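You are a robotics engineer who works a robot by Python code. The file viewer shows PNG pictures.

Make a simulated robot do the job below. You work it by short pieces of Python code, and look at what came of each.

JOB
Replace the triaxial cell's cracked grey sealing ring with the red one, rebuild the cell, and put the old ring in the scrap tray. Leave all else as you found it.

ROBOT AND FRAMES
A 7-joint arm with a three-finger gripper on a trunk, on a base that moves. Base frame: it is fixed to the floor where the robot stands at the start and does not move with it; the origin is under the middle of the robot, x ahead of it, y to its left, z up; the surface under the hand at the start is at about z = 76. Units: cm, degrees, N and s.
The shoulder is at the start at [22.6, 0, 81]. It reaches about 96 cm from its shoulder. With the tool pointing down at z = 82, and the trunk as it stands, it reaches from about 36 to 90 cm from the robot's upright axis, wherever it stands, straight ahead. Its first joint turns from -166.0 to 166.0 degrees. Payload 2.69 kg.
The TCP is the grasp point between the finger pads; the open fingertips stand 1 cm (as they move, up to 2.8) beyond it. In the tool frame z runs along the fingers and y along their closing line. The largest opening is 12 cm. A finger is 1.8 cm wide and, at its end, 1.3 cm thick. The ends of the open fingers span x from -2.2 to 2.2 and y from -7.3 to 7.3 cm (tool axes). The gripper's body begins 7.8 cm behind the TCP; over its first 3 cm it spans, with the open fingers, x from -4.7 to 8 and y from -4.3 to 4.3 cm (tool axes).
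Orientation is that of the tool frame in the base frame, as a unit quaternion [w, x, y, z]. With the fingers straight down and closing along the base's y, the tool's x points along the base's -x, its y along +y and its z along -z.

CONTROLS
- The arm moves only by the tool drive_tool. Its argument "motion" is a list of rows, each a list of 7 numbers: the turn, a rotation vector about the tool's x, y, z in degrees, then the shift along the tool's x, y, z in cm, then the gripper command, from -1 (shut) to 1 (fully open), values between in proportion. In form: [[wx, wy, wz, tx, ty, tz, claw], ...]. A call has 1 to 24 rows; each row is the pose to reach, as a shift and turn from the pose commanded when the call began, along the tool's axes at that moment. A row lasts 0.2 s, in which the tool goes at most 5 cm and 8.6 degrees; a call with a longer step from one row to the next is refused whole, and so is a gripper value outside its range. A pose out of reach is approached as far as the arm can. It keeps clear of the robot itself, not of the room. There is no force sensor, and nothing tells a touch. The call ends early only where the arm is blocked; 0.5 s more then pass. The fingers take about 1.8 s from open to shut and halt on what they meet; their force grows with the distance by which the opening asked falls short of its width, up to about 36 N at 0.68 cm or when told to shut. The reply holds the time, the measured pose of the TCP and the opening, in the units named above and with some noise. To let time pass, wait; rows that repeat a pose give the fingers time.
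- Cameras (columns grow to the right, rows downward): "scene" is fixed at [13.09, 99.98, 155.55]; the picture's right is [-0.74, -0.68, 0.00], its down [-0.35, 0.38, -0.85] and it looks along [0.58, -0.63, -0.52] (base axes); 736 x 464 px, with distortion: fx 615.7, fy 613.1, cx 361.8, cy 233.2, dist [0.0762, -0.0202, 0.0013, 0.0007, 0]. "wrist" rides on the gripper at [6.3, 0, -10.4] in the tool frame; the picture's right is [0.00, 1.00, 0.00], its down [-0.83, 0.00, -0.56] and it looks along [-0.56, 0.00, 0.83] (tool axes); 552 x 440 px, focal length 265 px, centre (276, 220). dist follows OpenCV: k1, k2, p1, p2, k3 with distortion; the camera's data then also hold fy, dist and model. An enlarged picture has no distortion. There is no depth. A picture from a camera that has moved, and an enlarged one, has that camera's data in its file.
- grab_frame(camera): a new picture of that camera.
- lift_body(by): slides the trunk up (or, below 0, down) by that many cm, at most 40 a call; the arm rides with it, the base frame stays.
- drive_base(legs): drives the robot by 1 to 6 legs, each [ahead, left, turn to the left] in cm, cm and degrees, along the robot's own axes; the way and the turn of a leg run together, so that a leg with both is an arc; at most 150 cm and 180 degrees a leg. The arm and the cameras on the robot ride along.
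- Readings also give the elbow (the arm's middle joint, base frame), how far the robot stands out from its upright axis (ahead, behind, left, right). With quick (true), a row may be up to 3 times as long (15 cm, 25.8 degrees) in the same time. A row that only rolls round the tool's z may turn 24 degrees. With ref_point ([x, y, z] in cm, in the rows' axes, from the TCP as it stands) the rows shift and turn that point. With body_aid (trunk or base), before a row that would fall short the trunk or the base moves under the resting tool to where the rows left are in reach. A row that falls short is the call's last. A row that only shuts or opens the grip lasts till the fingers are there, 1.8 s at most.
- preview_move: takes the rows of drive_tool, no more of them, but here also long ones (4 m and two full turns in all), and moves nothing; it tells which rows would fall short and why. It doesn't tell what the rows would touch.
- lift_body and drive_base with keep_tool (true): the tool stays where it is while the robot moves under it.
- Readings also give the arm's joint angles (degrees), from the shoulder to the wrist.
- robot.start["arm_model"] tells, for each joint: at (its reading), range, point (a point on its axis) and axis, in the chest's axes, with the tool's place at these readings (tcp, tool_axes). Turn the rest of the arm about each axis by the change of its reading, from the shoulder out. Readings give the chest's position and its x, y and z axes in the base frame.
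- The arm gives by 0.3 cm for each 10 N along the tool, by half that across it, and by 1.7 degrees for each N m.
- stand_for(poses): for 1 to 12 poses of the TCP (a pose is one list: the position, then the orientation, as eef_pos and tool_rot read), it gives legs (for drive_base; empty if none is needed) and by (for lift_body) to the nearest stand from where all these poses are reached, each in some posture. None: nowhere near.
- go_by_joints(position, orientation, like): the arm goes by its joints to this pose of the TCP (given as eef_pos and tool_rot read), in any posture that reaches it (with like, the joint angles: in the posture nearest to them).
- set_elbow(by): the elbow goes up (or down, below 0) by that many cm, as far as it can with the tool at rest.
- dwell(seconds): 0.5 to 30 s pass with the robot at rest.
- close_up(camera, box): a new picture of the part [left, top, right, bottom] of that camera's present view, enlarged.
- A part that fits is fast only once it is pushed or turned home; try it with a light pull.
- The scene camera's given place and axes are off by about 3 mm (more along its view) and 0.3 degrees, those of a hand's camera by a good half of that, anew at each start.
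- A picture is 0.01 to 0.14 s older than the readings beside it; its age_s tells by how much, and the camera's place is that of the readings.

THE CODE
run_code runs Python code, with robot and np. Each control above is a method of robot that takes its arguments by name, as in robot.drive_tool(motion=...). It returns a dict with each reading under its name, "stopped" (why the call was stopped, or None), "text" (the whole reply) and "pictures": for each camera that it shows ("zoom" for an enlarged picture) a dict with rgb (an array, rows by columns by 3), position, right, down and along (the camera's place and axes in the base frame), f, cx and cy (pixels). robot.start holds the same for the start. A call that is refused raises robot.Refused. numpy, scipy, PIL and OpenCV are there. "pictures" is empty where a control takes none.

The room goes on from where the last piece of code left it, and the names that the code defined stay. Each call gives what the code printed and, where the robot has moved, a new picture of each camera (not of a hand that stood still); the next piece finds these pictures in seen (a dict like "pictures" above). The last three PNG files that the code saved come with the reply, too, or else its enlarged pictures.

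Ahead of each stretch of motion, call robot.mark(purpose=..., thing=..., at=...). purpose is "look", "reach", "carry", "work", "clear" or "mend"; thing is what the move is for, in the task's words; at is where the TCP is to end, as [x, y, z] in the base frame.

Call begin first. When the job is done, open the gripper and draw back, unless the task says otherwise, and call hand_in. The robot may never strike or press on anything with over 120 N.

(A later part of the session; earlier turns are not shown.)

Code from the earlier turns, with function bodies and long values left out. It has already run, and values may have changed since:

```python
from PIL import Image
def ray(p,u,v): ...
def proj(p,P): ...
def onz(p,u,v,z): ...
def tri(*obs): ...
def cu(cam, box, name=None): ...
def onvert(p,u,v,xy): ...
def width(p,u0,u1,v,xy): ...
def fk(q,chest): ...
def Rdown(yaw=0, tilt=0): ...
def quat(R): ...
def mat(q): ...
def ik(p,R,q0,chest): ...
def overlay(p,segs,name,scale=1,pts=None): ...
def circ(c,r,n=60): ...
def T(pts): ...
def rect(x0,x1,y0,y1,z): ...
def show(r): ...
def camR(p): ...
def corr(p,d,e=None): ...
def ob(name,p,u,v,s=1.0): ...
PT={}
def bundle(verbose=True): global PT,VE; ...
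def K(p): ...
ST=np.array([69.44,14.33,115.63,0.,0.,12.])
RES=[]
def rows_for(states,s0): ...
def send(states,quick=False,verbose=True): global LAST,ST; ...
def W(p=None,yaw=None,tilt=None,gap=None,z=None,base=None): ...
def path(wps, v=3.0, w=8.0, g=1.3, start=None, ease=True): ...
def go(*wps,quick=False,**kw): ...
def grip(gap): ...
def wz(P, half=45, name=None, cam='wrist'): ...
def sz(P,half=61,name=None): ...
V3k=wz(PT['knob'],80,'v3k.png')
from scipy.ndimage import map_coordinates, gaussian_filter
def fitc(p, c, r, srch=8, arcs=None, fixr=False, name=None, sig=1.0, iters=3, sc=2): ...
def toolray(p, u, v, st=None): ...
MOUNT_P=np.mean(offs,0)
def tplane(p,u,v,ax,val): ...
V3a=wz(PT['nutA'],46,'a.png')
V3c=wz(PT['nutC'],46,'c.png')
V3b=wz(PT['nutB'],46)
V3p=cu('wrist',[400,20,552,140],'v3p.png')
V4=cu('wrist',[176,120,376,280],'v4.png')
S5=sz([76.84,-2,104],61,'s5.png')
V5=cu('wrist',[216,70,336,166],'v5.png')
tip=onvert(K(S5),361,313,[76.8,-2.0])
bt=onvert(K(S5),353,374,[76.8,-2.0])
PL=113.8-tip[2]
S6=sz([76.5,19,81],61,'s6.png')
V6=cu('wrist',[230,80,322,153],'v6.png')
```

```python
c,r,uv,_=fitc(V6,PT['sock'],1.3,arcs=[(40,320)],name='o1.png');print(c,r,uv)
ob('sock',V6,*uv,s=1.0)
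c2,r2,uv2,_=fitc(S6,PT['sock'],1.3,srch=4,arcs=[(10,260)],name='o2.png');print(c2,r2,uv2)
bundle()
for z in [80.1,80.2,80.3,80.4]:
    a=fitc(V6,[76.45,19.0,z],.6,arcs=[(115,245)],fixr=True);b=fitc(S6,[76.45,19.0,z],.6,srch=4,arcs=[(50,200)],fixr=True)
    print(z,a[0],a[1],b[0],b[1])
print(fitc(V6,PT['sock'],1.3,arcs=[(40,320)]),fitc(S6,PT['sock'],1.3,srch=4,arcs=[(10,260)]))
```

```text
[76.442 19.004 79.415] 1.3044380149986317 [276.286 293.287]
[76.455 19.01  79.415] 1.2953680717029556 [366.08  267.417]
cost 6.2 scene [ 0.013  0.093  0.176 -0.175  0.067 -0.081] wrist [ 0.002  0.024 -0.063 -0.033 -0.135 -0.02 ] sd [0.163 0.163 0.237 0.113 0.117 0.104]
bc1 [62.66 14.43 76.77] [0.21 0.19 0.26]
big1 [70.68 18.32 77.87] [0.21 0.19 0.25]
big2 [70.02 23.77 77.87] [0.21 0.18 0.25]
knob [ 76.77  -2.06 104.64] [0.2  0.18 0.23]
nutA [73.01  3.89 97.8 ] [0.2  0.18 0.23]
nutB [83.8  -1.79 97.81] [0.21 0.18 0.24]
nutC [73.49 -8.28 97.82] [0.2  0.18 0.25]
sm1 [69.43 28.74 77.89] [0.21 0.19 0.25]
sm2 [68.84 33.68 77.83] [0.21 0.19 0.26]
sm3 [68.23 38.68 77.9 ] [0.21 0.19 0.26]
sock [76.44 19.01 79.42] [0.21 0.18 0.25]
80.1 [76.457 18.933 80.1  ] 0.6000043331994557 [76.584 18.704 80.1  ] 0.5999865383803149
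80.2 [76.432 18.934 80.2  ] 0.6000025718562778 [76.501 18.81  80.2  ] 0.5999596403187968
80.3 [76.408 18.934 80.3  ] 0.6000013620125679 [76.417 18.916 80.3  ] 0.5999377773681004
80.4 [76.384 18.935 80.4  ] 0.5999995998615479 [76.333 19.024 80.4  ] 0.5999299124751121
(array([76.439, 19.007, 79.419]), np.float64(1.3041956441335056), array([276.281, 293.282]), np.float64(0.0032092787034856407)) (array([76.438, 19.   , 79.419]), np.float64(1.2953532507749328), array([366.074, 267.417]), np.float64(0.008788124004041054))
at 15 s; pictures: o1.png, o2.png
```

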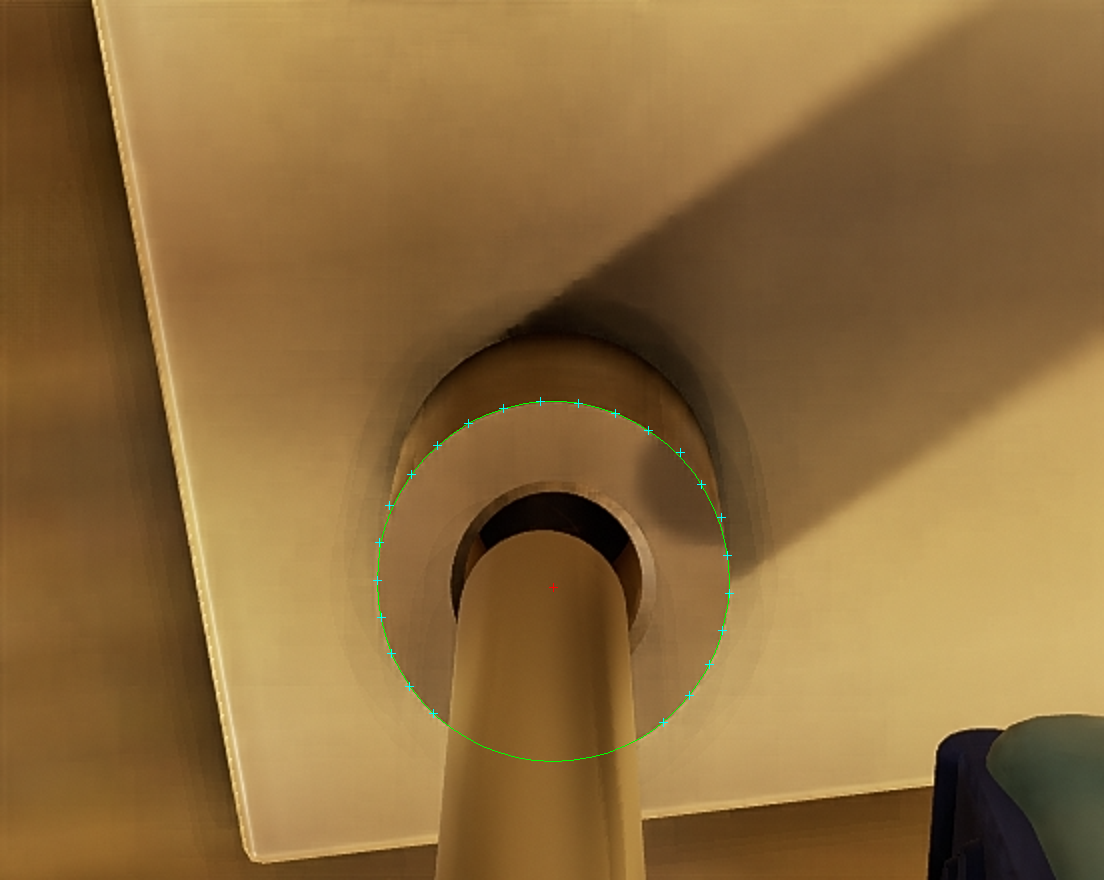

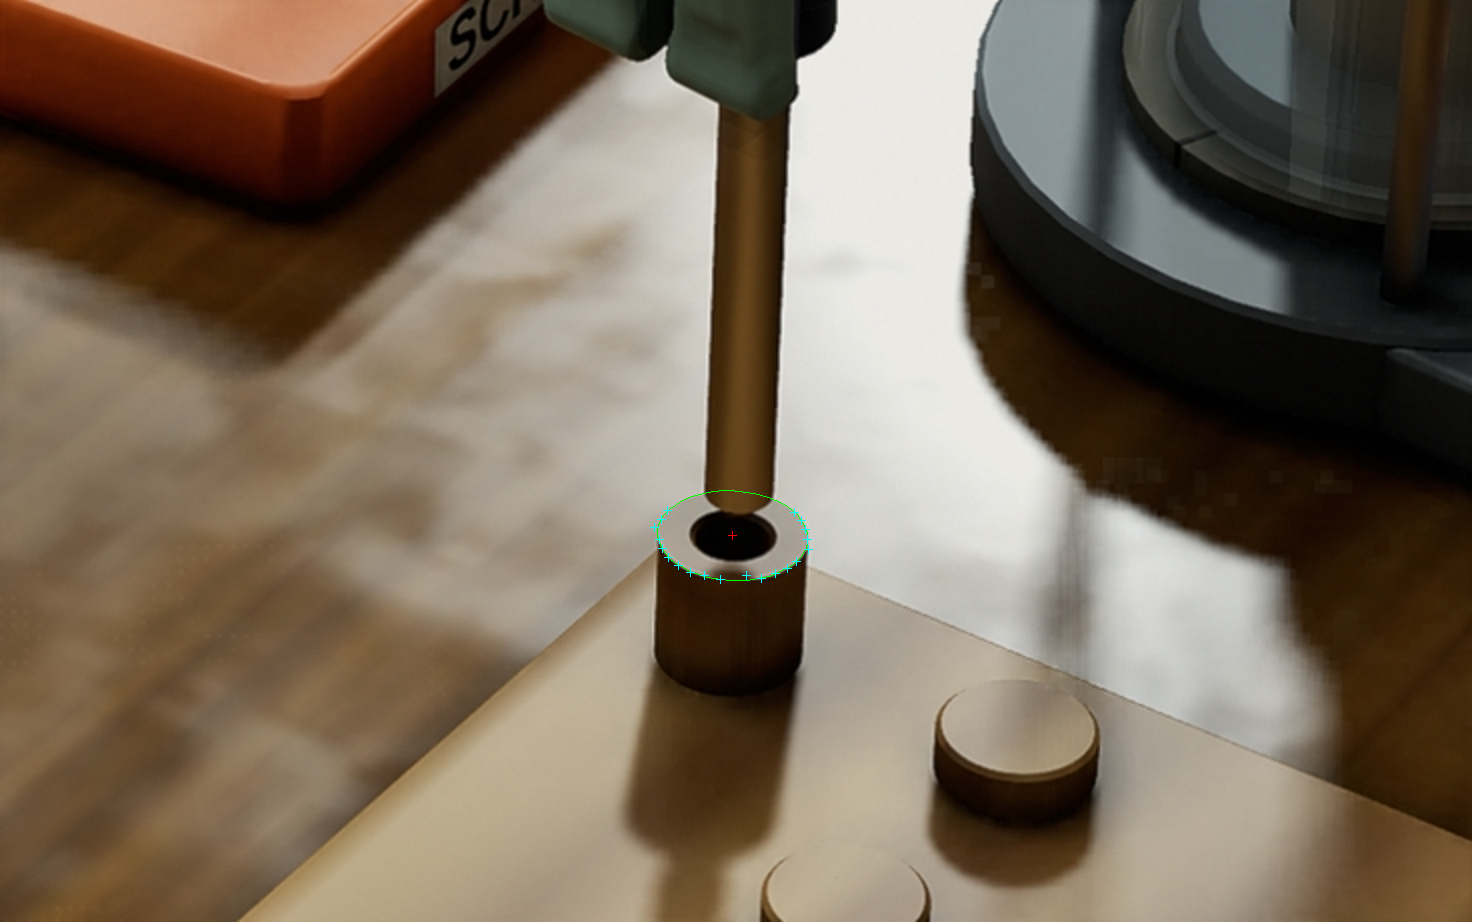

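```python
go(W([76.55,19.145,92.5]),W([76.55,19.145,90.0]),v=[0.5,0.9])
S7=sz([76.5,19,82],61,'s7.png')
def pv(states): 
    r=robot.preview_move(motion=rows_for(states,ST));return r['text']
for y in [-270,-285,-300]:
    print(y,pv([W(z=95,gap=5),W([76,15,102],yaw=-120),W([73,3.9,103],yaw=-240),W([73,3.9,103],yaw=y),W([73,3.9,99.3],yaw=y)]+[W([73,3.9,99.3],yaw=a) for a in (-180,-90,0,30,45,55,65)]))
```

```text
t 16.9 cmd [76.55 19.14 90.    0.    0.    2.8 ] err [ 0.04 -0.11  0.06] [-0.11  0.   -0.34] gap 3.49 q [33.2, 106.1, -80.8, 113.7, -71.7, 91.8, -97.7] cz 100.89
-270 every row is in reach
-285 every row is in reach
-300 would fall short: row 4, 5 (row 4: joint 2, 7 at its end (1 is at the shoulder); short by 0.2 cm and 6.0 degrees; another posture of the arm reaches the last pose; with body_aid the robot looks for a place from which the rows are in reach)
at 17 s; pictures: scene, wrist, s7.png
```

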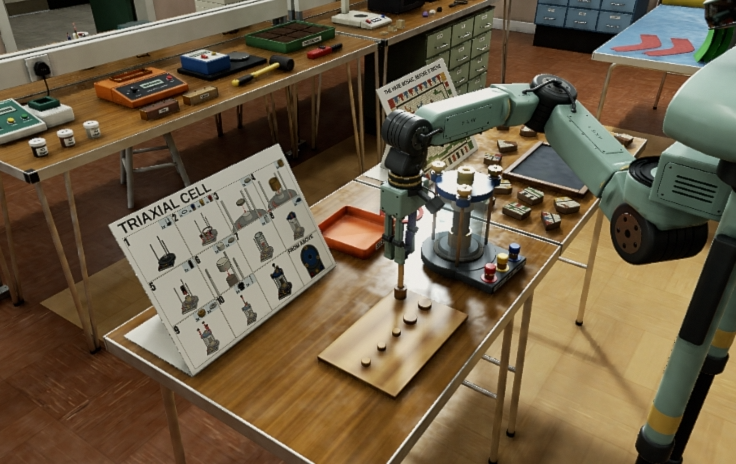

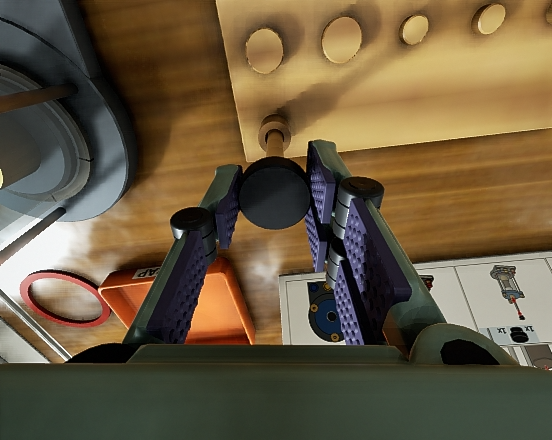

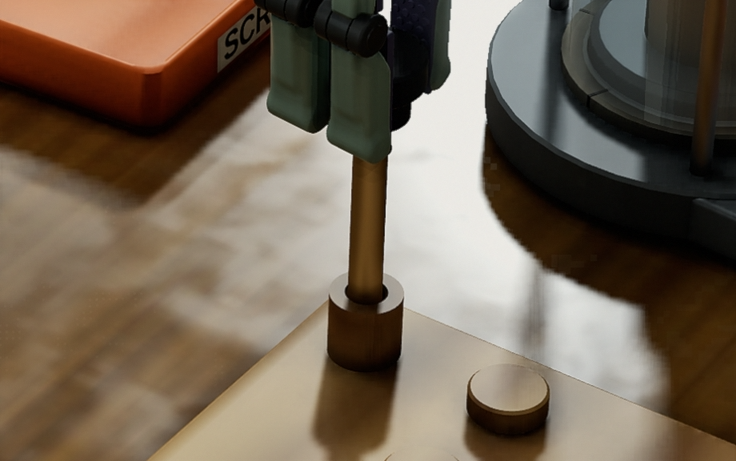

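```python
PIST_PUT=ST.copy();PIST_GET=W([76.87,-1.95,105.4])
robot.mark(purpose='clear',thing='piston with knob',at=[76.55,19.14,94])
grip(5.0)
robot.mark(purpose='reach',thing='first nut',at=[73.05,3.95,99.2])
go(W(z=94.0),W([76,15,101.5],yaw=-100),W([73.1,4.5,103],yaw=-230,gap=4.8),W([73.05,3.95,102.3],yaw=-272,gap=4.8),v=3,w=17,quick=True)
A1=wz(PT['nutA'],46,'a1.png');A1b=wz(PT['nutB'],46);A1c=wz(PT['nutC'],46)
S8=sz([73,4,99],61,'s8.png');S9=sz([76.5,19,85],80,'s9.png')
```

```text
t 17.7 cmd [76.55 19.14 90.    0.    0.    5.  ] err [ 0.05 -0.11  0.09] [-0.11  0.   -0.34] gap 5.05 q [33.2, 106.1, -80.8, 113.7, -71.6, 91.8, -97.7] cz 100.89
t 22.9 cmd [  73.05    3.95  102.3  -272.      0.      4.8 ] err [-0.06 -0.07  0.13] [-0.   -0.16  0.06] gap 4.82 q [63.6, 118.6, -64.4, 117.4, -53.0, 96.7, 154.6] cz 101.1
at 23 s; pictures: scene, wrist, a1.png, s8.png, s9.png
```

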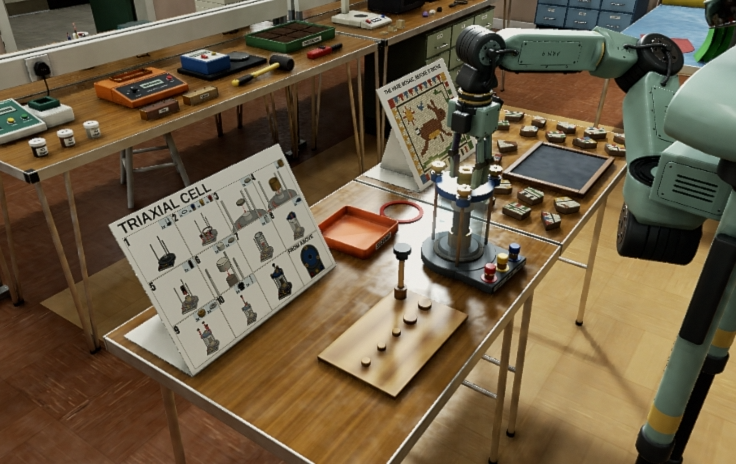

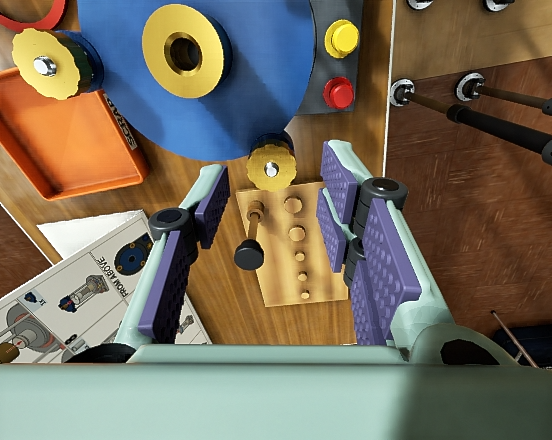

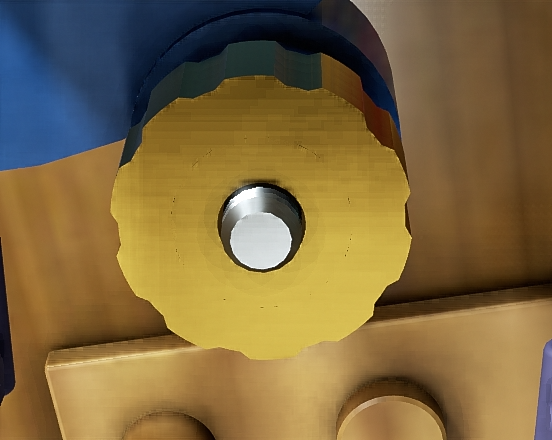

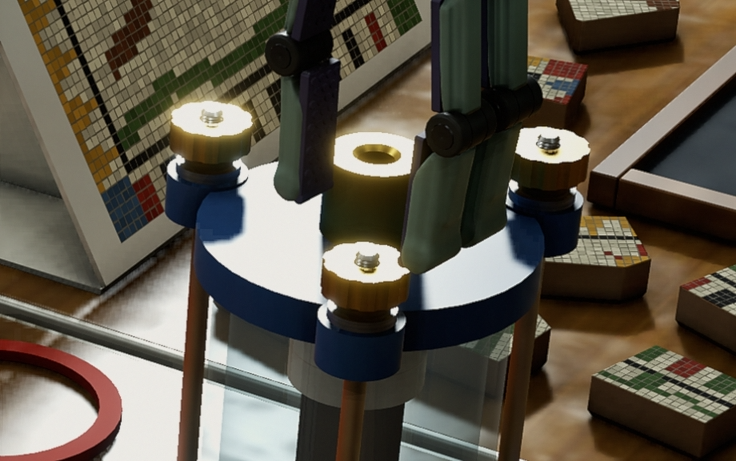

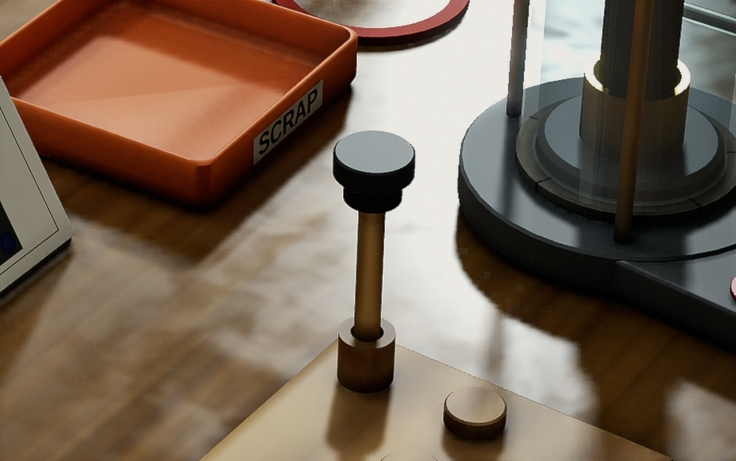

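```python
c,r,uv,m=fitc(A1,PT['nutA'],1.5,srch=24,iters=4);print(c,r,uv,m);ob('nutA',A1,*uv,s=1.5)
c,r,uv,m=fitc(A1b,PT['nutB'],1.5,srch=24,iters=4,name='o1.png');print(c,r,uv,m);ob('nutB',A1b,*uv,s=2)
A1p=wz(PT['sm1'],70,'a1p.png')
for n,r0 in [('big1',1.3),('big2',1.3),('sm1',.78),('sm2',.78),('sm3',.78)]:
    print(n,fitc(A1p,PT[n],r0,srch=8))
A1bush=wz([76.8,-2,98.6],62,'a1bush.png')
c,r,uv,m=fitc(A1bush,[76.8,-2.03,98.6],1.8,srch=20,iters=4);print(c,r,uv,m);ob('bush',A1bush,*uv,s=1.0)
ob('bush',V5,271.85,250.05,1.0)
c,r,uv,m=fitc(S5,[76.8,-2.03,98.6],1.8,srch=5);print(c,r,uv,m);ob('bush',S5,*uv,s=1.0)
bundle()
```

```text
[73.144  3.931 97.8  ] 1.5128122909567665 [261.198 224.545] 0.003273305096741952
[83.963 -1.75  97.806] 1.509308202331626 [260.982 225.258] 0.002029881865902805
big1 (array([70.801, 18.343, 77.872]), np.float64(1.3555722111221438), array([247.817,  19.229]), np.float64(0.010299730982189281))
big2 (array([70.092, 23.747, 77.87 ]), np.float64(1.3758119163646976), array([264.091, 130.479]), np.float64(0.01396406135911954))
sm1 (array([69.494, 28.717, 77.893]), np.float64(0.8414263346928827), array([276.023, 220.526]), np.float64(0.012855105137414058))
sm2 (array([68.892, 33.749, 77.829]), np.float64(0.839960048790829), array([286.526, 300.141]), np.float64(0.013890781893675652))
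sm3 (array([68.282, 38.649, 77.897]), np.float64(0.8500588959779177), array([296.351, 371.364]), np.float64(0.014512371003329083))
[76.912 -2.041 98.6  ] 1.8087279896150255 [263.538 215.673] 0.0018104956955410367
[76.738 -2.011 98.6  ] 1.81088421995061 [352.903 374.5  ] 0.011298507436090066
cost 7.5 scene [ 0.012  0.106  0.174 -0.17   0.024 -0.109] wrist [ 0.056  0.054 -0.028 -0.058 -0.11  -0.071] sd [0.056 0.119 0.178 0.098 0.109 0.098]
bc1 [62.73 14.49 76.78] [0.08 0.08 0.25]
big1 [70.75 18.39 77.88] [0.07 0.07 0.23]
big2 [70.08 23.84 77.88] [0.07 0.07 0.23]
bush [76.86 -1.99 98.58] [0.05 0.05 0.22]
knob [ 76.84  -1.98 104.65] [0.06 0.05 0.22]
nutA [73.08  3.97 97.81] [0.05 0.05 0.21]
nutB [83.87 -1.69 97.83] [0.07 0.05 0.23]
nutC [73.57 -8.19 97.83] [0.05 0.06 0.23]
sm1 [69.49 28.81 77.9 ] [0.07 0.08 0.23]
sm2 [68.89 33.74 77.84] [0.08 0.09 0.24]
sm3 [68.27 38.74 77.9 ] [0.09 0.09 0.24]
sock [76.5  19.08 79.43] [0.06 0.06 0.23]
at 23 s; pictures: o1.png, a1p.png, a1bush.png
```

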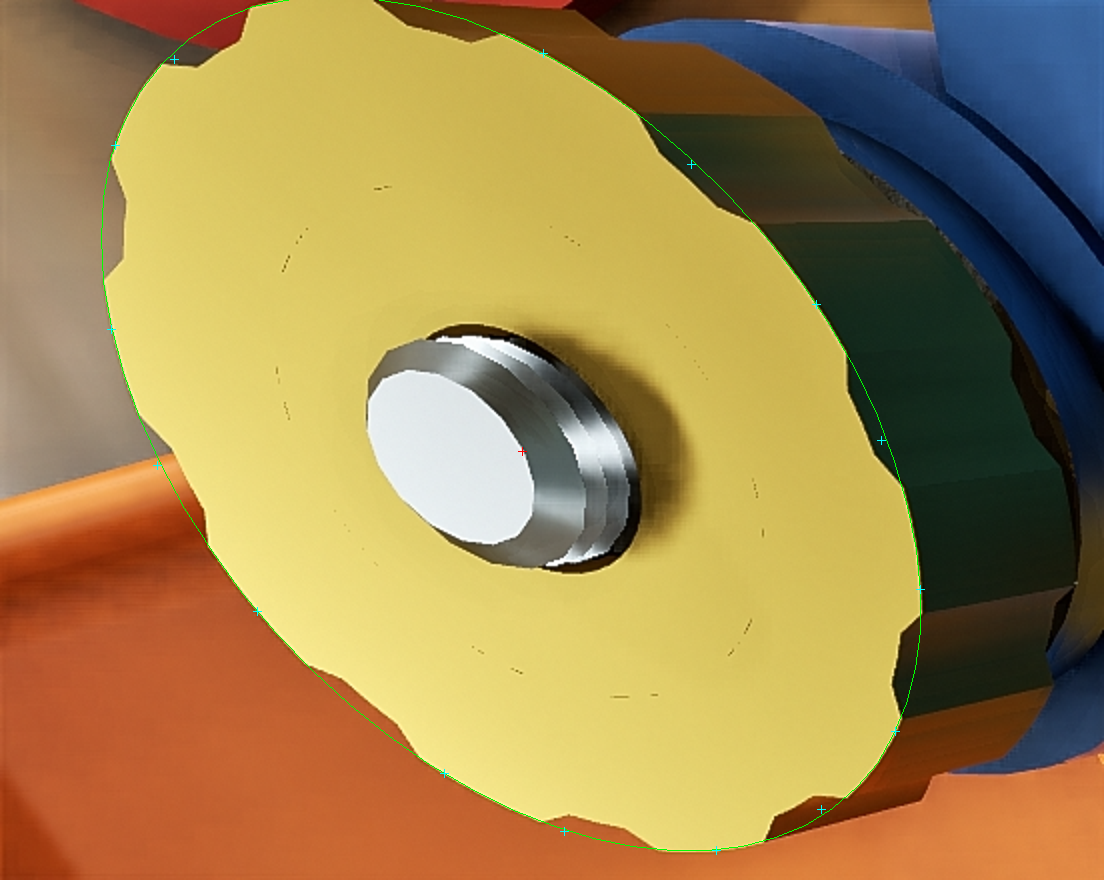

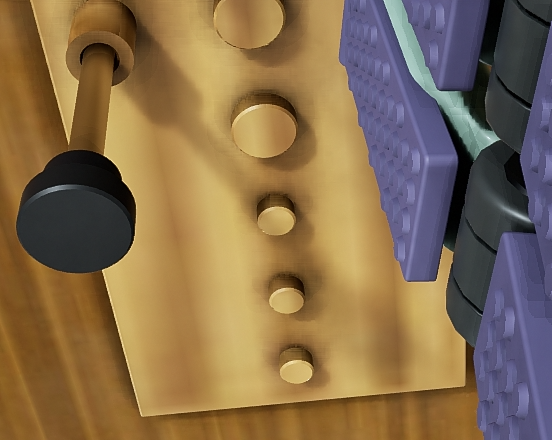

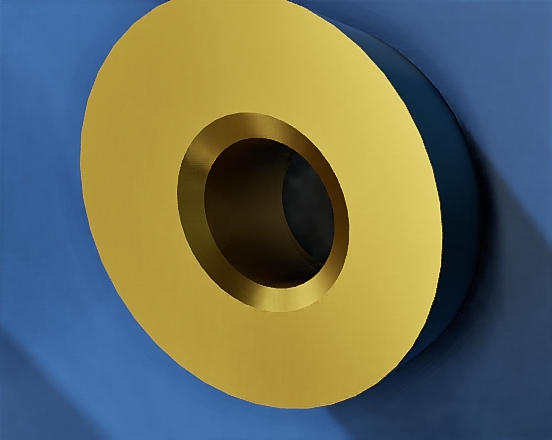

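```python
def intool(p,P):
    o,d=toolray(p,*proj(K(p),P)[0]);return o+d*np.linalg.norm(np.array(P)-K(p)['position'])
print(intool(A1,PT['nutA']))
for uv,x in [((181,127),.9),((136,256),.9),((146,349),-.9),((366,60),2.2),((417,170),2.2),((404,281),.4)]: print(uv,tplane(V4,*uv,0,x))
SN=lambda P,name=None: sz(P,61,name)
S_ref=SN([76.8,-2,97]);Sb_ref=cu('scene',[415,215,535,297])
robot.mark(purpose='reach',thing='first nut',at=[73.1,3.98,99.2])
go(W([73.10,3.98,99.2],gap=4.2),v=1.3)
grip(2.2)
N0=cu('wrist',[230,150,322,223],'n0.png')
robot.mark(purpose='work',thing='first nut',at=[73.1,3.98,99.3])
go(W(yaw=-182),w=15,quick=True)
N1=cu('wrist',[230,150,322,223],'n1.png');S10=SN([76.8,-2,97],'s10.png')
```

```text
[ 0.028 -0.207  4.52 ]
(181, 127) [ 0.9   -1.766  2.851]
(136, 256) [ 0.9   -1.875 -1.789]
(146, 349) [-0.9   -1.928 -1.641]
(366, 60) [2.2   1.704 2.905]
(417, 170) [ 2.2    1.916 -1.698]
(404, 281) [ 0.4    1.94  -1.634]
t 24.0 cmd [  73.1     3.98   99.2  -272.      0.      4.2 ] err [-0.15  0.12 -0.02] [-0.08 -0.08  0.06] gap 4.29 q [63.4, 116.7, -67.2, 120.4, -55.8, 94.2, 155.8] cz 100.78
t 25.1 cmd [  73.1     3.98   99.2  -272.      0.      2.2 ] err [0.16 0.02 0.06] [-0.09 -0.24  0.06] gap 2.87 q [63.5, 116.5, -67.2, 120.4, -55.9, 94.1, 155.6] cz 100.78
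t 27.1 cmd [  73.1     3.98   99.2  -182.      0.      2.2 ] err [0.11 0.05 0.09] [ 0.11 -0.    0.17] gap 2.84 q [58.0, 105.7, -62.5, 120.4, -61.7, 104.2, 71.6] cz 100.98
at 27 s; pictures: scene, wrist, n0.png, n1.png, s10.png
```

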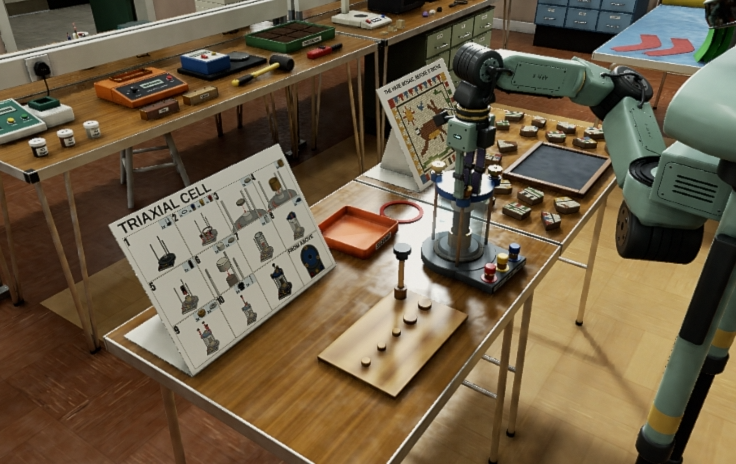

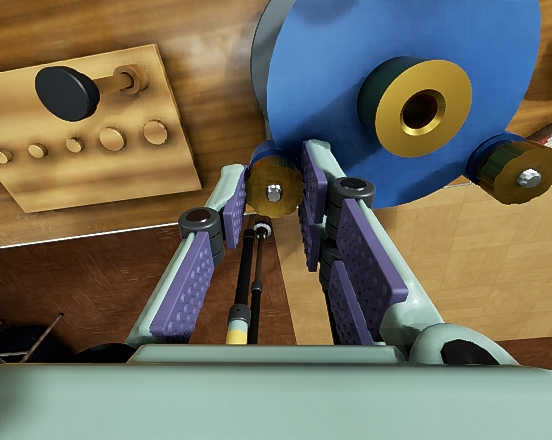

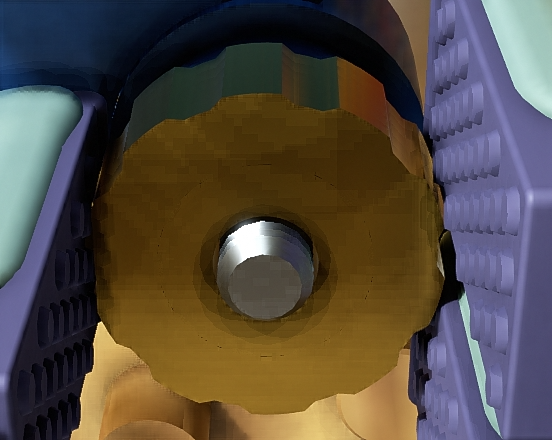

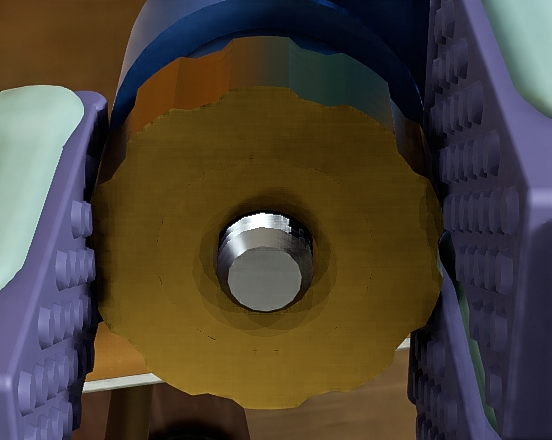

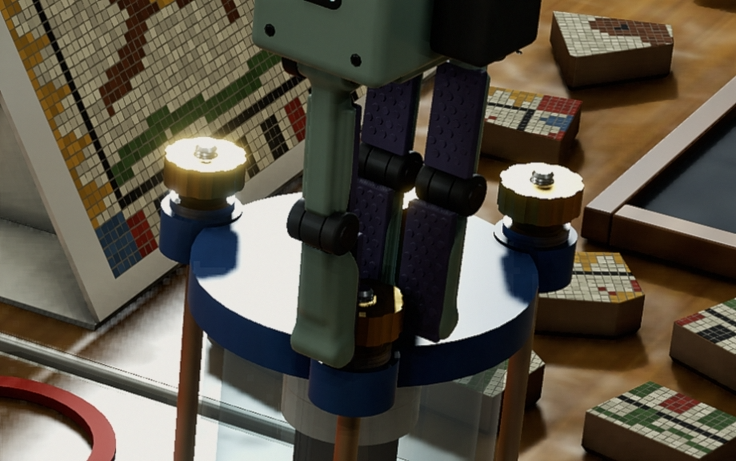

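```python
def notch(p,c,r0=1.33,r1=1.58,arcs=None,name=None):
    q=K(p);img=gaussian_filter(p['rgb'].astype(float),(0.8,0.8,0))
    a=np.radians(np.arange(0,360,.5));rs=np.linspace(r0,r1,60)
    P=np.array(c)+np.stack([np.outer(rs,np.cos(a)),np.outer(rs,np.sin(a)),np.zeros((60,len(a)))],-1)
    uv=proj(q,P.reshape(-1,3)).reshape(60,-1,2)
    return np.stack([map_coordinates(img[...,k],[uv[...,1],uv[...,0]],order=1) for k in range(3)],-1)
ims=[]
for p in [V3a,A1,N0,N1]:
    c,r,uv,m=fitc(p,PT['nutA'],1.5,srch=20,iters=4)
    ct,rt,uvt,m2=fitc(p,PT['nutA']+[0,0,.4],.28,srch=14,iters=4)
    o,d=ray(K(p),*uvt);tt=onvert(K(p),*uvt,c[:2])
    print(c,r,uv,'tip',ct,rt,uvt,'protr',tt-c)
    ims.append(notch(p,c))
im=np.vstack(ims);im=np.clip((im/255)**0.6*255,0,255).astype(np.uint8)
Image.fromarray(im).resize((1440,480)).save('o1.png')
a=Image.fromarray(np.clip((N0['rgb']/255)**0.6*255,0,255).astype(np.uint8));b=Image.fromarray(np.clip((N1['rgb']/255)**0.6*255,0,255).astype(np.uint8))
o=Image.new('RGB',(1104,440));o.paste(a,(0,0));o.paste(b,(552,0));o.resize((1656,660)).save('o2.png')
```

```text
[73.081  3.963 97.809] 1.5072295608531119 [275.379 213.64 ] tip [73.081  3.964 98.209] 0.30093220189570885 [283.518 217.85 ] protr [-0.001  0.     0.4  ]
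[73.08   3.967 97.809] 1.5094749130919214 [261.264 224.52 ] tip [73.081  3.965 98.209] 0.29961412182613284 [260.422 240.504] protr [ 0.001 -0.     0.396]
[73.179  4.074 97.809] 1.5258895714395802 [265.187 263.583] tip [73.107  3.977 98.209] 0.34024770412297745 [272.926 276.119] protr [-0.067  0.003  0.217]
[72.929  4.14  97.809] 1.541270241728404 [264.611 257.525] tip [73.077  4.067 98.209] 0.33814583717216473 [272.438 264.286] protr [-0.003 -0.067  0.119]
at 27 s; pictures: o1.png, o2.png
```

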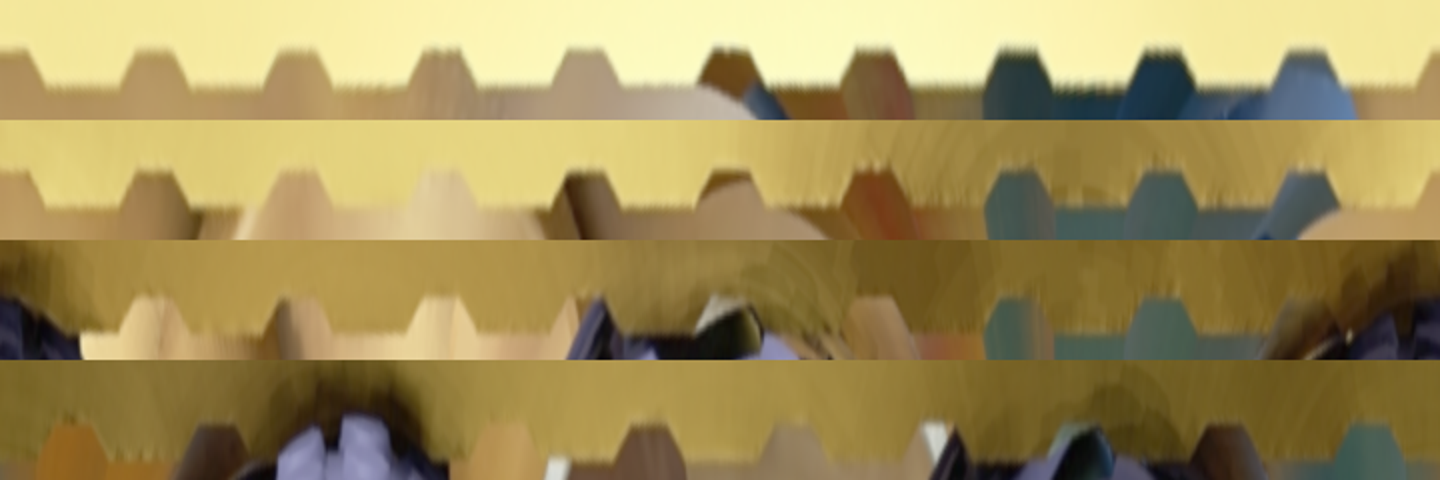

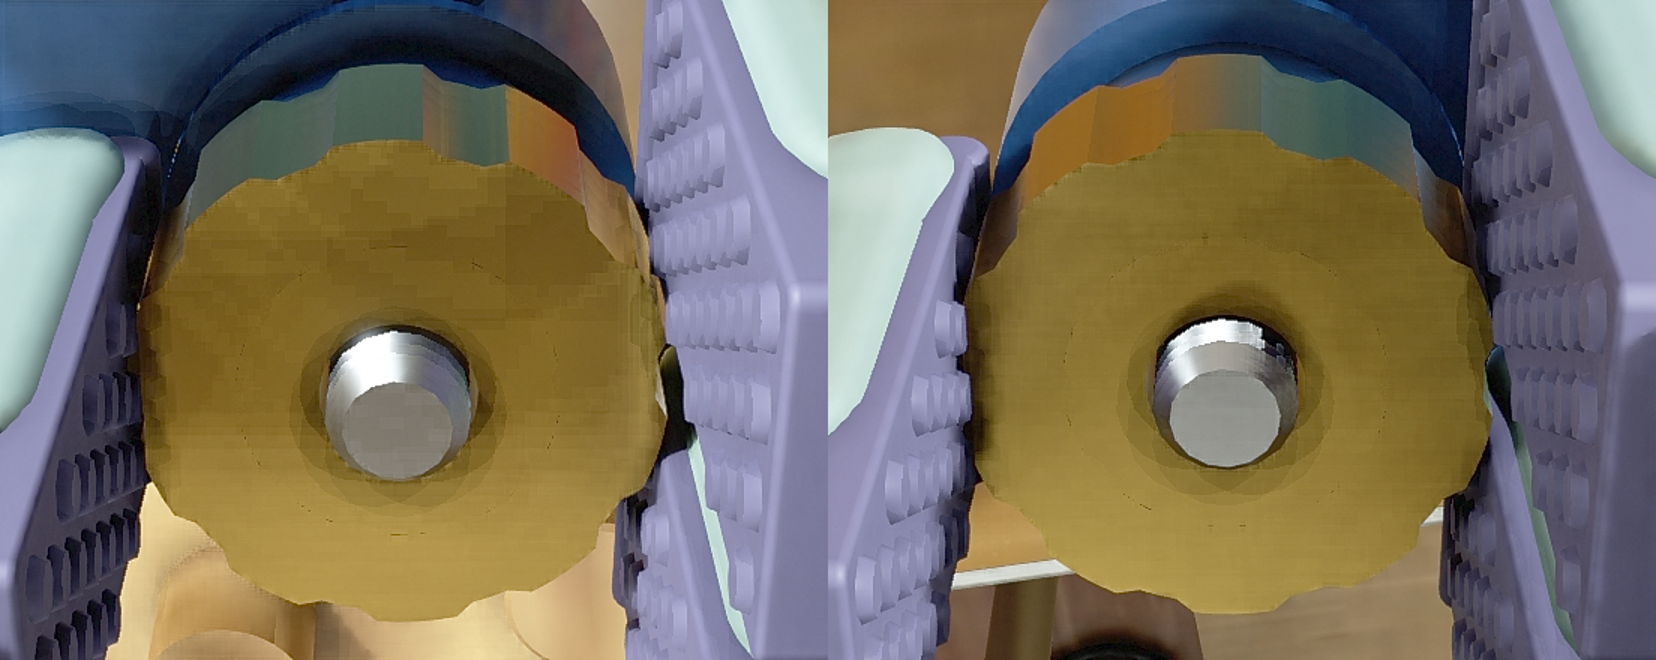

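```python
def nutstate(p,guess,tipuv=None):
    # nut centre (fitted at guessed height), rod tip protrusion and notch phase
    c,r,uv,m=fitc(p,guess,1.5,srch=20,iters=4)
    best=None
    for h in ([None] if tipuv is not None else np.arange(-0.2,0.5,0.05)):
        g=onz(K(p),*tipuv,c[2]+.35) if h is None else c+[0,0,h]
        try: ct,rt,uvt,m2=fitc(p,g,.3,srch=4,iters=3)
        except Exception: continue
        sc=abs(rt-.3*r/1.51)+3*m2
        if best is None or sc<best[0]: best=(sc,ct,rt,uvt)
    tt=onvert(K(p),*best[3],c[:2])
    return dict(c=c.round(3),r=round(r,3),uv=uv.round(1),tipuv=best[3].round(1),rt=round(best[2],3),protr=round(tt[2]-c[2],3))
print(nutstate(N0,PT['nutA'],(266,286.5)));print(nutstate(N1,PT['nutA'],(264.5,279)))
go(W(yaw=44,z=99.45),w=17,quick=True)
N2=cu('wrist',[230,150,322,223],'n2.png');S11=SN([76.8,-2,97],'s11.png')
```

```text
{'c': array([73.179,  4.074, 97.809]), 'r': np.float64(1.526), 'uv': array([265.2, 263.6]), 'tipuv': array([264.5, 286.9]), 'rt': np.float64(0.303), 'protr': np.float64(0.404)}
{'c': array([72.929,  4.14 , 97.809]), 'r': np.float64(1.541), 'uv': array([264.6, 257.5]), 'tipuv': array([264.2, 278.7]), 'rt': np.float64(0.306), 'protr': np.float64(0.373)}
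t 30.4 cmd [73.1   3.98 99.45 44.    0.    2.2 ] err [ 0.16 -0.01 -0.15] [-0.02 -0.26  0.16] gap 2.84 q [57.6, 104.9, -62.0, 120.5, -62.3, 105.0, -153.8] cz 101.03
at 30 s; pictures: scene, wrist, n2.png, s11.png
```

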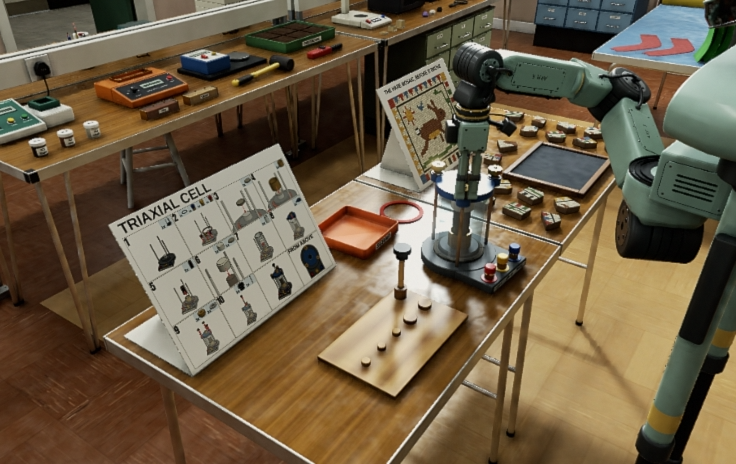

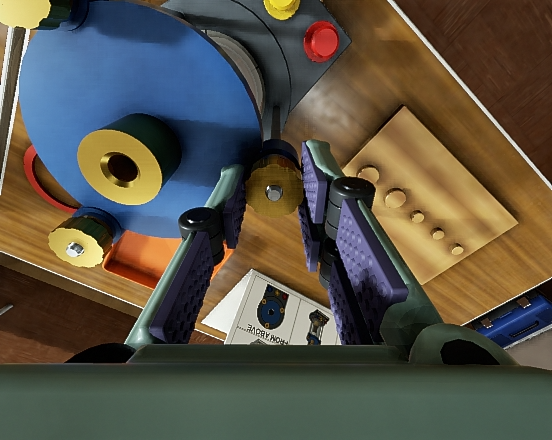

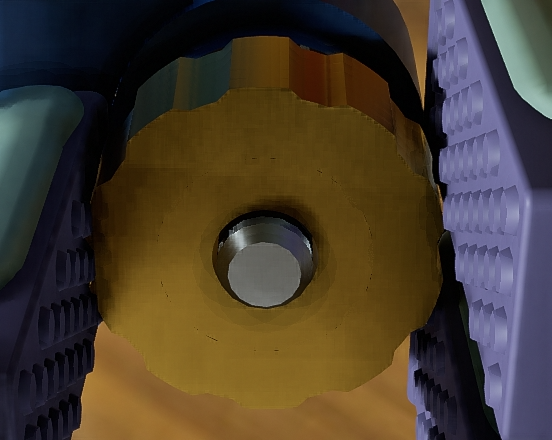

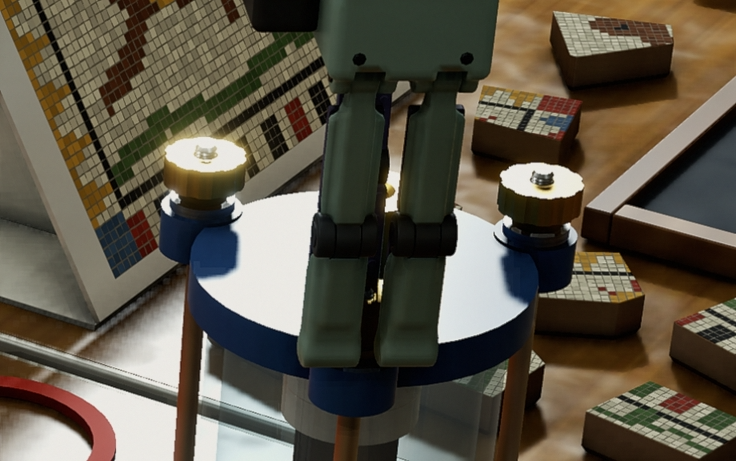

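```python
print(nutstate(N2,PT['nutA']+[0,0,.11],(264.5,274)))
print(np.array([np.r_[x[0][3],x[1],x[2]] for x in RES]))
```

```text
{'c': array([73.207,  4.045, 97.919]), 'r': np.float64(1.522), 'uv': array([264.6, 257.6]), 'tipuv': array([263.9, 274.5]), 'rt': np.float64(0.299), 'protr': np.float64(0.295)}
[[   0.      -0.07    -0.02     0.02     0.       0.344    0.229]
 [   0.       0.01     0.05     0.06    -0.115    0.      -0.229]
 [   0.       0.03     0.09     0.07    -0.115    0.      -0.344]
 [   0.      -0.07     0.12     0.01    -0.115    0.      -0.344]
 [   0.      -0.07    -0.04     0.02    -0.229    0.      -0.344]
 [   0.      -0.08     0.02     0.118   -0.115    0.      -0.344]
 [   0.       0.04    -0.115    0.06    -0.115    0.      -0.344]
 [   0.       0.05    -0.115    0.09    -0.115    0.      -0.344]
 [-272.      -0.06    -0.07     0.13    -0.003   -0.162    0.055]
 [-272.      -0.15     0.12    -0.02    -0.082   -0.08     0.055]
 [-272.       0.16     0.02     0.06    -0.085   -0.242    0.055]
 [-182.       0.11     0.05     0.09     0.115   -0.002    0.167]
 [  44.       0.16    -0.01    -0.15    -0.02    -0.255    0.156]]
at 30 s; pictures: none, as the robot has not moved
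```

```python
PITCH=0.125
def rewind(yaw,z,gap_open=4.0,gap_shut=2.2,xy=None):
    s1=W(gap=gap_open);s2=W(xy,yaw=yaw,z=z,gap=gap_open);s3=W(gap=gap_shut,base=s2)
    return send([s1]+path([s2],w=22,start=s1)+[s3],quick=True)
def turn(yaw,pull=0.0,w=21):
    return go(W(yaw=yaw,z=ST[2]+(yaw-ST[3])/360*PITCH+pull),w=w,quick=True)
def nutpic(name=None): return cu('wrist',[230,150,322,223],name)
rewind(-280,99.31)
turn(52,0.22)
N3=nutpic('n3.png')
print(nutstate(N3,PT['nutA']+[0,0,.22]))
```

```text
t 35.3 cmd [  73.1     3.98   99.31 -280.      0.      2.2 ] err [ 0.13 -0.03 -0.04] [ 0.15 -0.18 -0.23] gap 2.84 q [63.3, 116.3, -67.1, 120.4, -56.1, 94.3, 164.1] cz 100.8
t 39.3 cmd [73.1   3.98 99.65 52.    0.    2.2 ] err [ 0.12  0.04 -0.22] [-0.21 -0.1  -0.41] gap 2.84 q [56.3, 103.2, -60.7, 120.2, -63.0, 107.3, -160.3] cz 100.76
{'c': array([73.313,  3.947, 98.029]), 'r': np.float64(1.513), 'uv': array([264.6, 262.7]), 'tipuv': array([264.1, 272.7]), 'rt': np.float64(0.301), 'protr': np.float64(0.174)}
at 39 s; pictures: scene, wrist, n3.png
```

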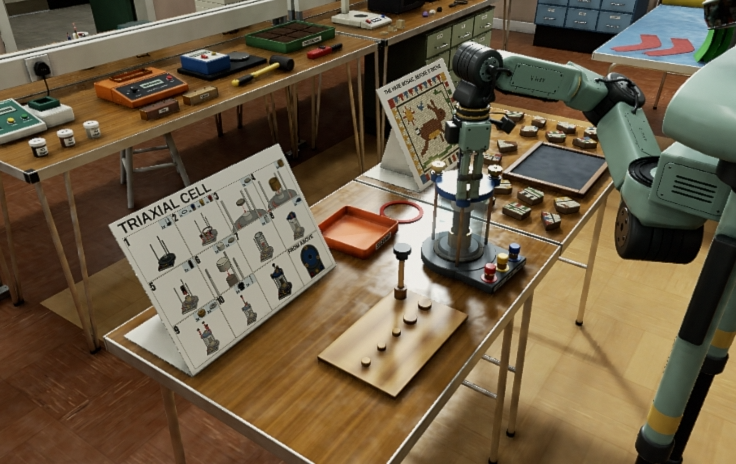

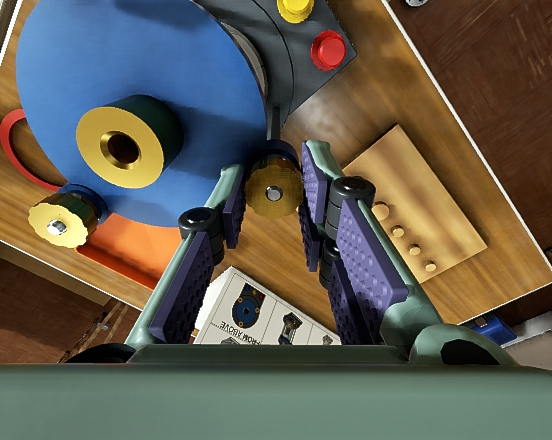

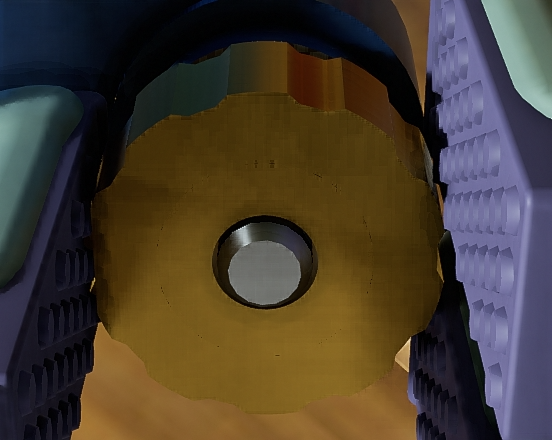

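```python
rewind(-280,99.43,xy=[73.2,3.99])
turn(52,0.25)
N4=nutpic('n4.png')
print(nutstate(N4,PT['nutA']+[0,0,.34]))
```

```text
t 44.1 cmd [  73.2     3.99   99.43 -280.      0.      2.2 ] err [0.06 0.04 0.08] [-0.01 -0.16 -0.39] gap 2.89 q [63.0, 116.1, -66.9, 120.0, -56.1, 94.8, 164.2] cz 100.79
t 48.1 cmd [73.2   3.99 99.8  52.    0.    2.2 ] err [-0.02  0.05 -0.21] [-0.11 -0.31 -0.05] gap 2.89 q [56.0, 102.8, -60.6, 120.1, -63.3, 107.6, -160.5] cz 101.03
{'c': array([72.974,  3.923, 98.149]), 'r': np.float64(1.541), 'uv': array([283. , 212.7]), 'tipuv': array([286.6, 205.3]), 'rt': np.float64(0.303), 'protr': np.float64(-0.137)}
at 48 s; pictures: scene, wrist, n4.png
```

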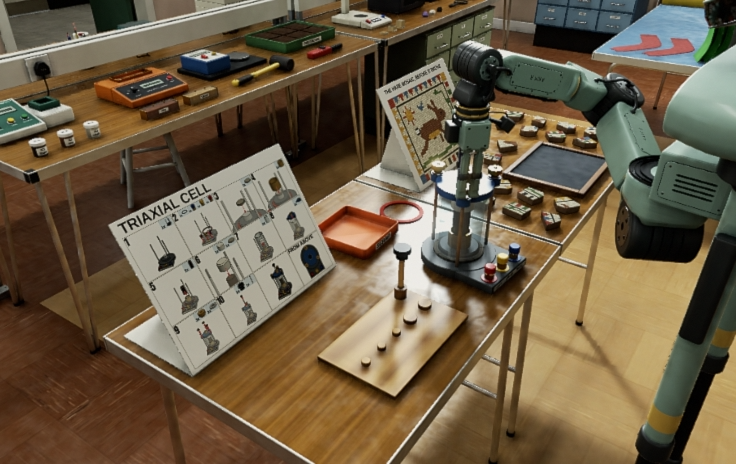

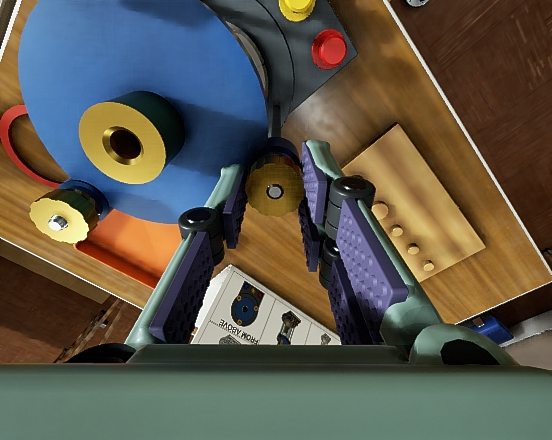

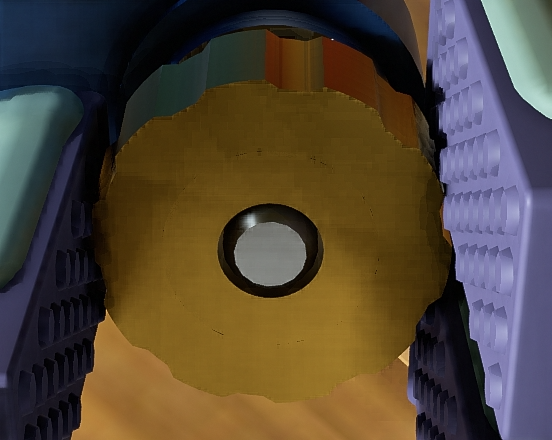

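```python
def nstate(p,z):
    q=K(p);c,r,uv,m=fitc(p,onz(q,267,257,z),1.52,srch=16,iters=4)
    g=p['rgb'].astype(float);sat=(g.max(2)-g.min(2))/(g.max(2)+1);yy,xx=np.mgrid[:g.shape[0],:g.shape[1]]
    best=None
    for dv in range(-44,30,4):
        try: ct,rt,uvt,m2=fitc(p,onz(q,uv[0],uv[1]+dv,z+dv/58),.3,srch=4,iters=3)
        except Exception: continue
        sc=abs(rt-.302)+4*m2
        if best is None or sc<best[0]: best=(sc,ct,rt,uvt)
    return 'nut uv',uv.round(1),'tip',best[3].round(1),round(best[2],3),round(best[0],3),'protr',round((best[3][1]-uv[1])/57.7,3)
for p,z in [(N0,97.8),(N1,97.83),(N2,97.9),(N3,98.03),(N4,98.15)]: print(nstate(p,z))
rewind(-280,99.55,xy=[73.15,3.98])
turn(52,0.25)
N5=nutpic('n5.png')
print(nstate(N5,98.26))
```

```text
('nut uv', array([265.2, 263.6]), 'tip', array([264.5, 287. ]), np.float64(0.301), np.float64(0.009), 'protr', np.float64(0.405))
('nut uv', array([264.6, 257.5]), 'tip', array([264.2, 278.7]), np.float64(0.301), np.float64(0.007), 'protr', np.float64(0.367))
('nut uv', array([264.6, 257.6]), 'tip', array([263.9, 274.5]), np.float64(0.302), np.float64(0.009), 'protr', np.float64(0.294))
('nut uv', array([264.6, 262.7]), 'tip', array([264.1, 272.7]), np.float64(0.302), np.float64(0.008), 'protr', np.float64(0.173))
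('nut uv', array([270.3, 250.9]), 'tip', array([269.8, 254.1]), np.float64(0.302), np.float64(0.008), 'protr', np.float64(0.055))
t 53.4 cmd [  73.15    3.98   99.55 -280.      0.      2.2 ] err [-0.01  0.02  0.05] [-0.03 -0.32 -0.14] gap 2.89 q [63.1, 115.9, -66.5, 120.1, -56.2, 95.0, 164.2] cz 100.87
t 57.6 cmd [73.15  3.98 99.92 52.    0.    2.2 ] err [ 0.06 -0.02 -0.26] [-0.05 -0.15  0.05] gap 2.89 q [57.6, 105.8, -61.7, 119.7, -61.5, 105.2, -162.1] cz 100.86
('nut uv', array([271.4, 259. ]), 'tip', array([271.6, 255.4]), np.float64(0.302), np.float64(0.008), 'protr', np.float64(-0.061))
at 58 s; pictures: scene, wrist, n5.png
```

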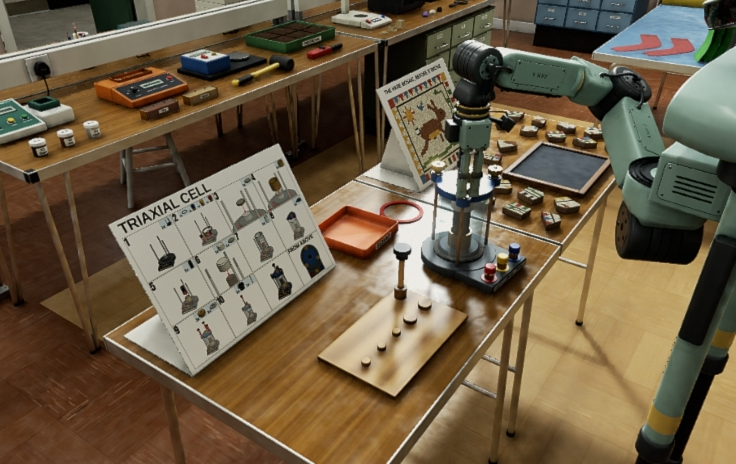

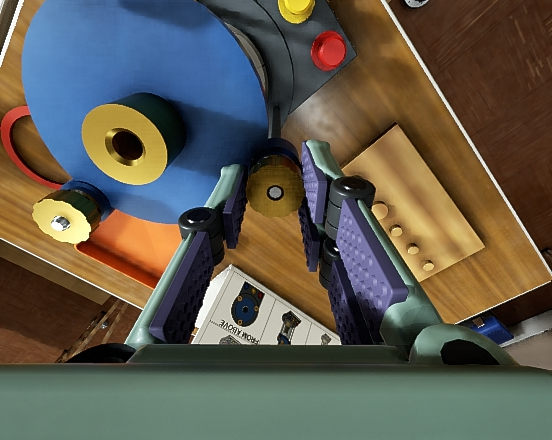

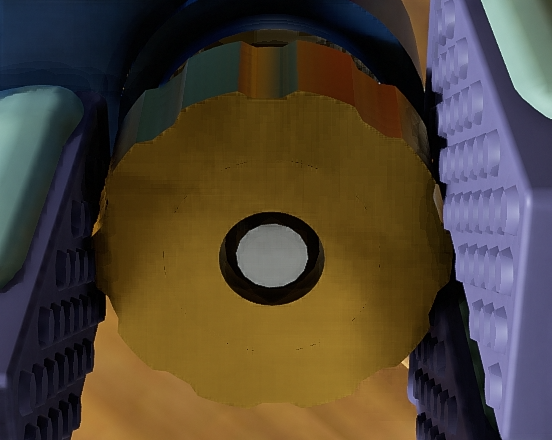

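```python
def truez(name=None):
    p=wz(PT['bush'],62,name);q=K(p)
    c,r,uv,m=fitc(p,PT['bush'],1.808,srch=22,iters=4)
    zc=PT['bush'][2]+(q['position'][2]-PT['bush'][2])*1.808/r
    return zc-(q['position'][2]-p['position'][2])+MOUNT_P[2],m
print(truez(),ST[2])
STK={'A':4}
zg=99.55
for k in range(3):
    zg+=0.1155
    rewind(-280,zg);turn(52,0.25);STK['A']+=1
    zt,m=truez();Np=nutpic('n6.png')
    print('stroke',STK['A'],'true-cmd',round(zt-ST[2],3),m,nstate(Np,zg-1.28))
    if zt-ST[2]>-0.08: break
```

```text
(np.float64(99.70955962601705), np.float64(0.0021400363408730083)) 99.91527777777777
t 62.5 cmd [  73.15    3.98   99.67 -280.      0.      2.2 ] err [0.04 0.03 0.  ] [ 0.07 -0.09 -0.55] gap 2.89 q [63.0, 116.1, -66.5, 119.9, -56.0, 95.1, 164.3] cz 100.99
t 66.7 cmd [ 73.15   3.98 100.03  52.     0.     2.2 ] err [0.04 0.07 0.05] [0.1  0.05 0.05] gap 2.89 q [57.3, 105.5, -61.2, 119.5, -61.4, 105.7, -161.9] cz 100.98
stroke 5 true-cmd 0.034 0.002502932271362557 ('nut uv', array([268.3, 256.2]), 'tip', array([271.2, 254.1]), np.float64(0.302), np.float64(0.029), 'protr', np.float64(-0.036))
at 67 s; pictures: scene, wrist, n6.png
```

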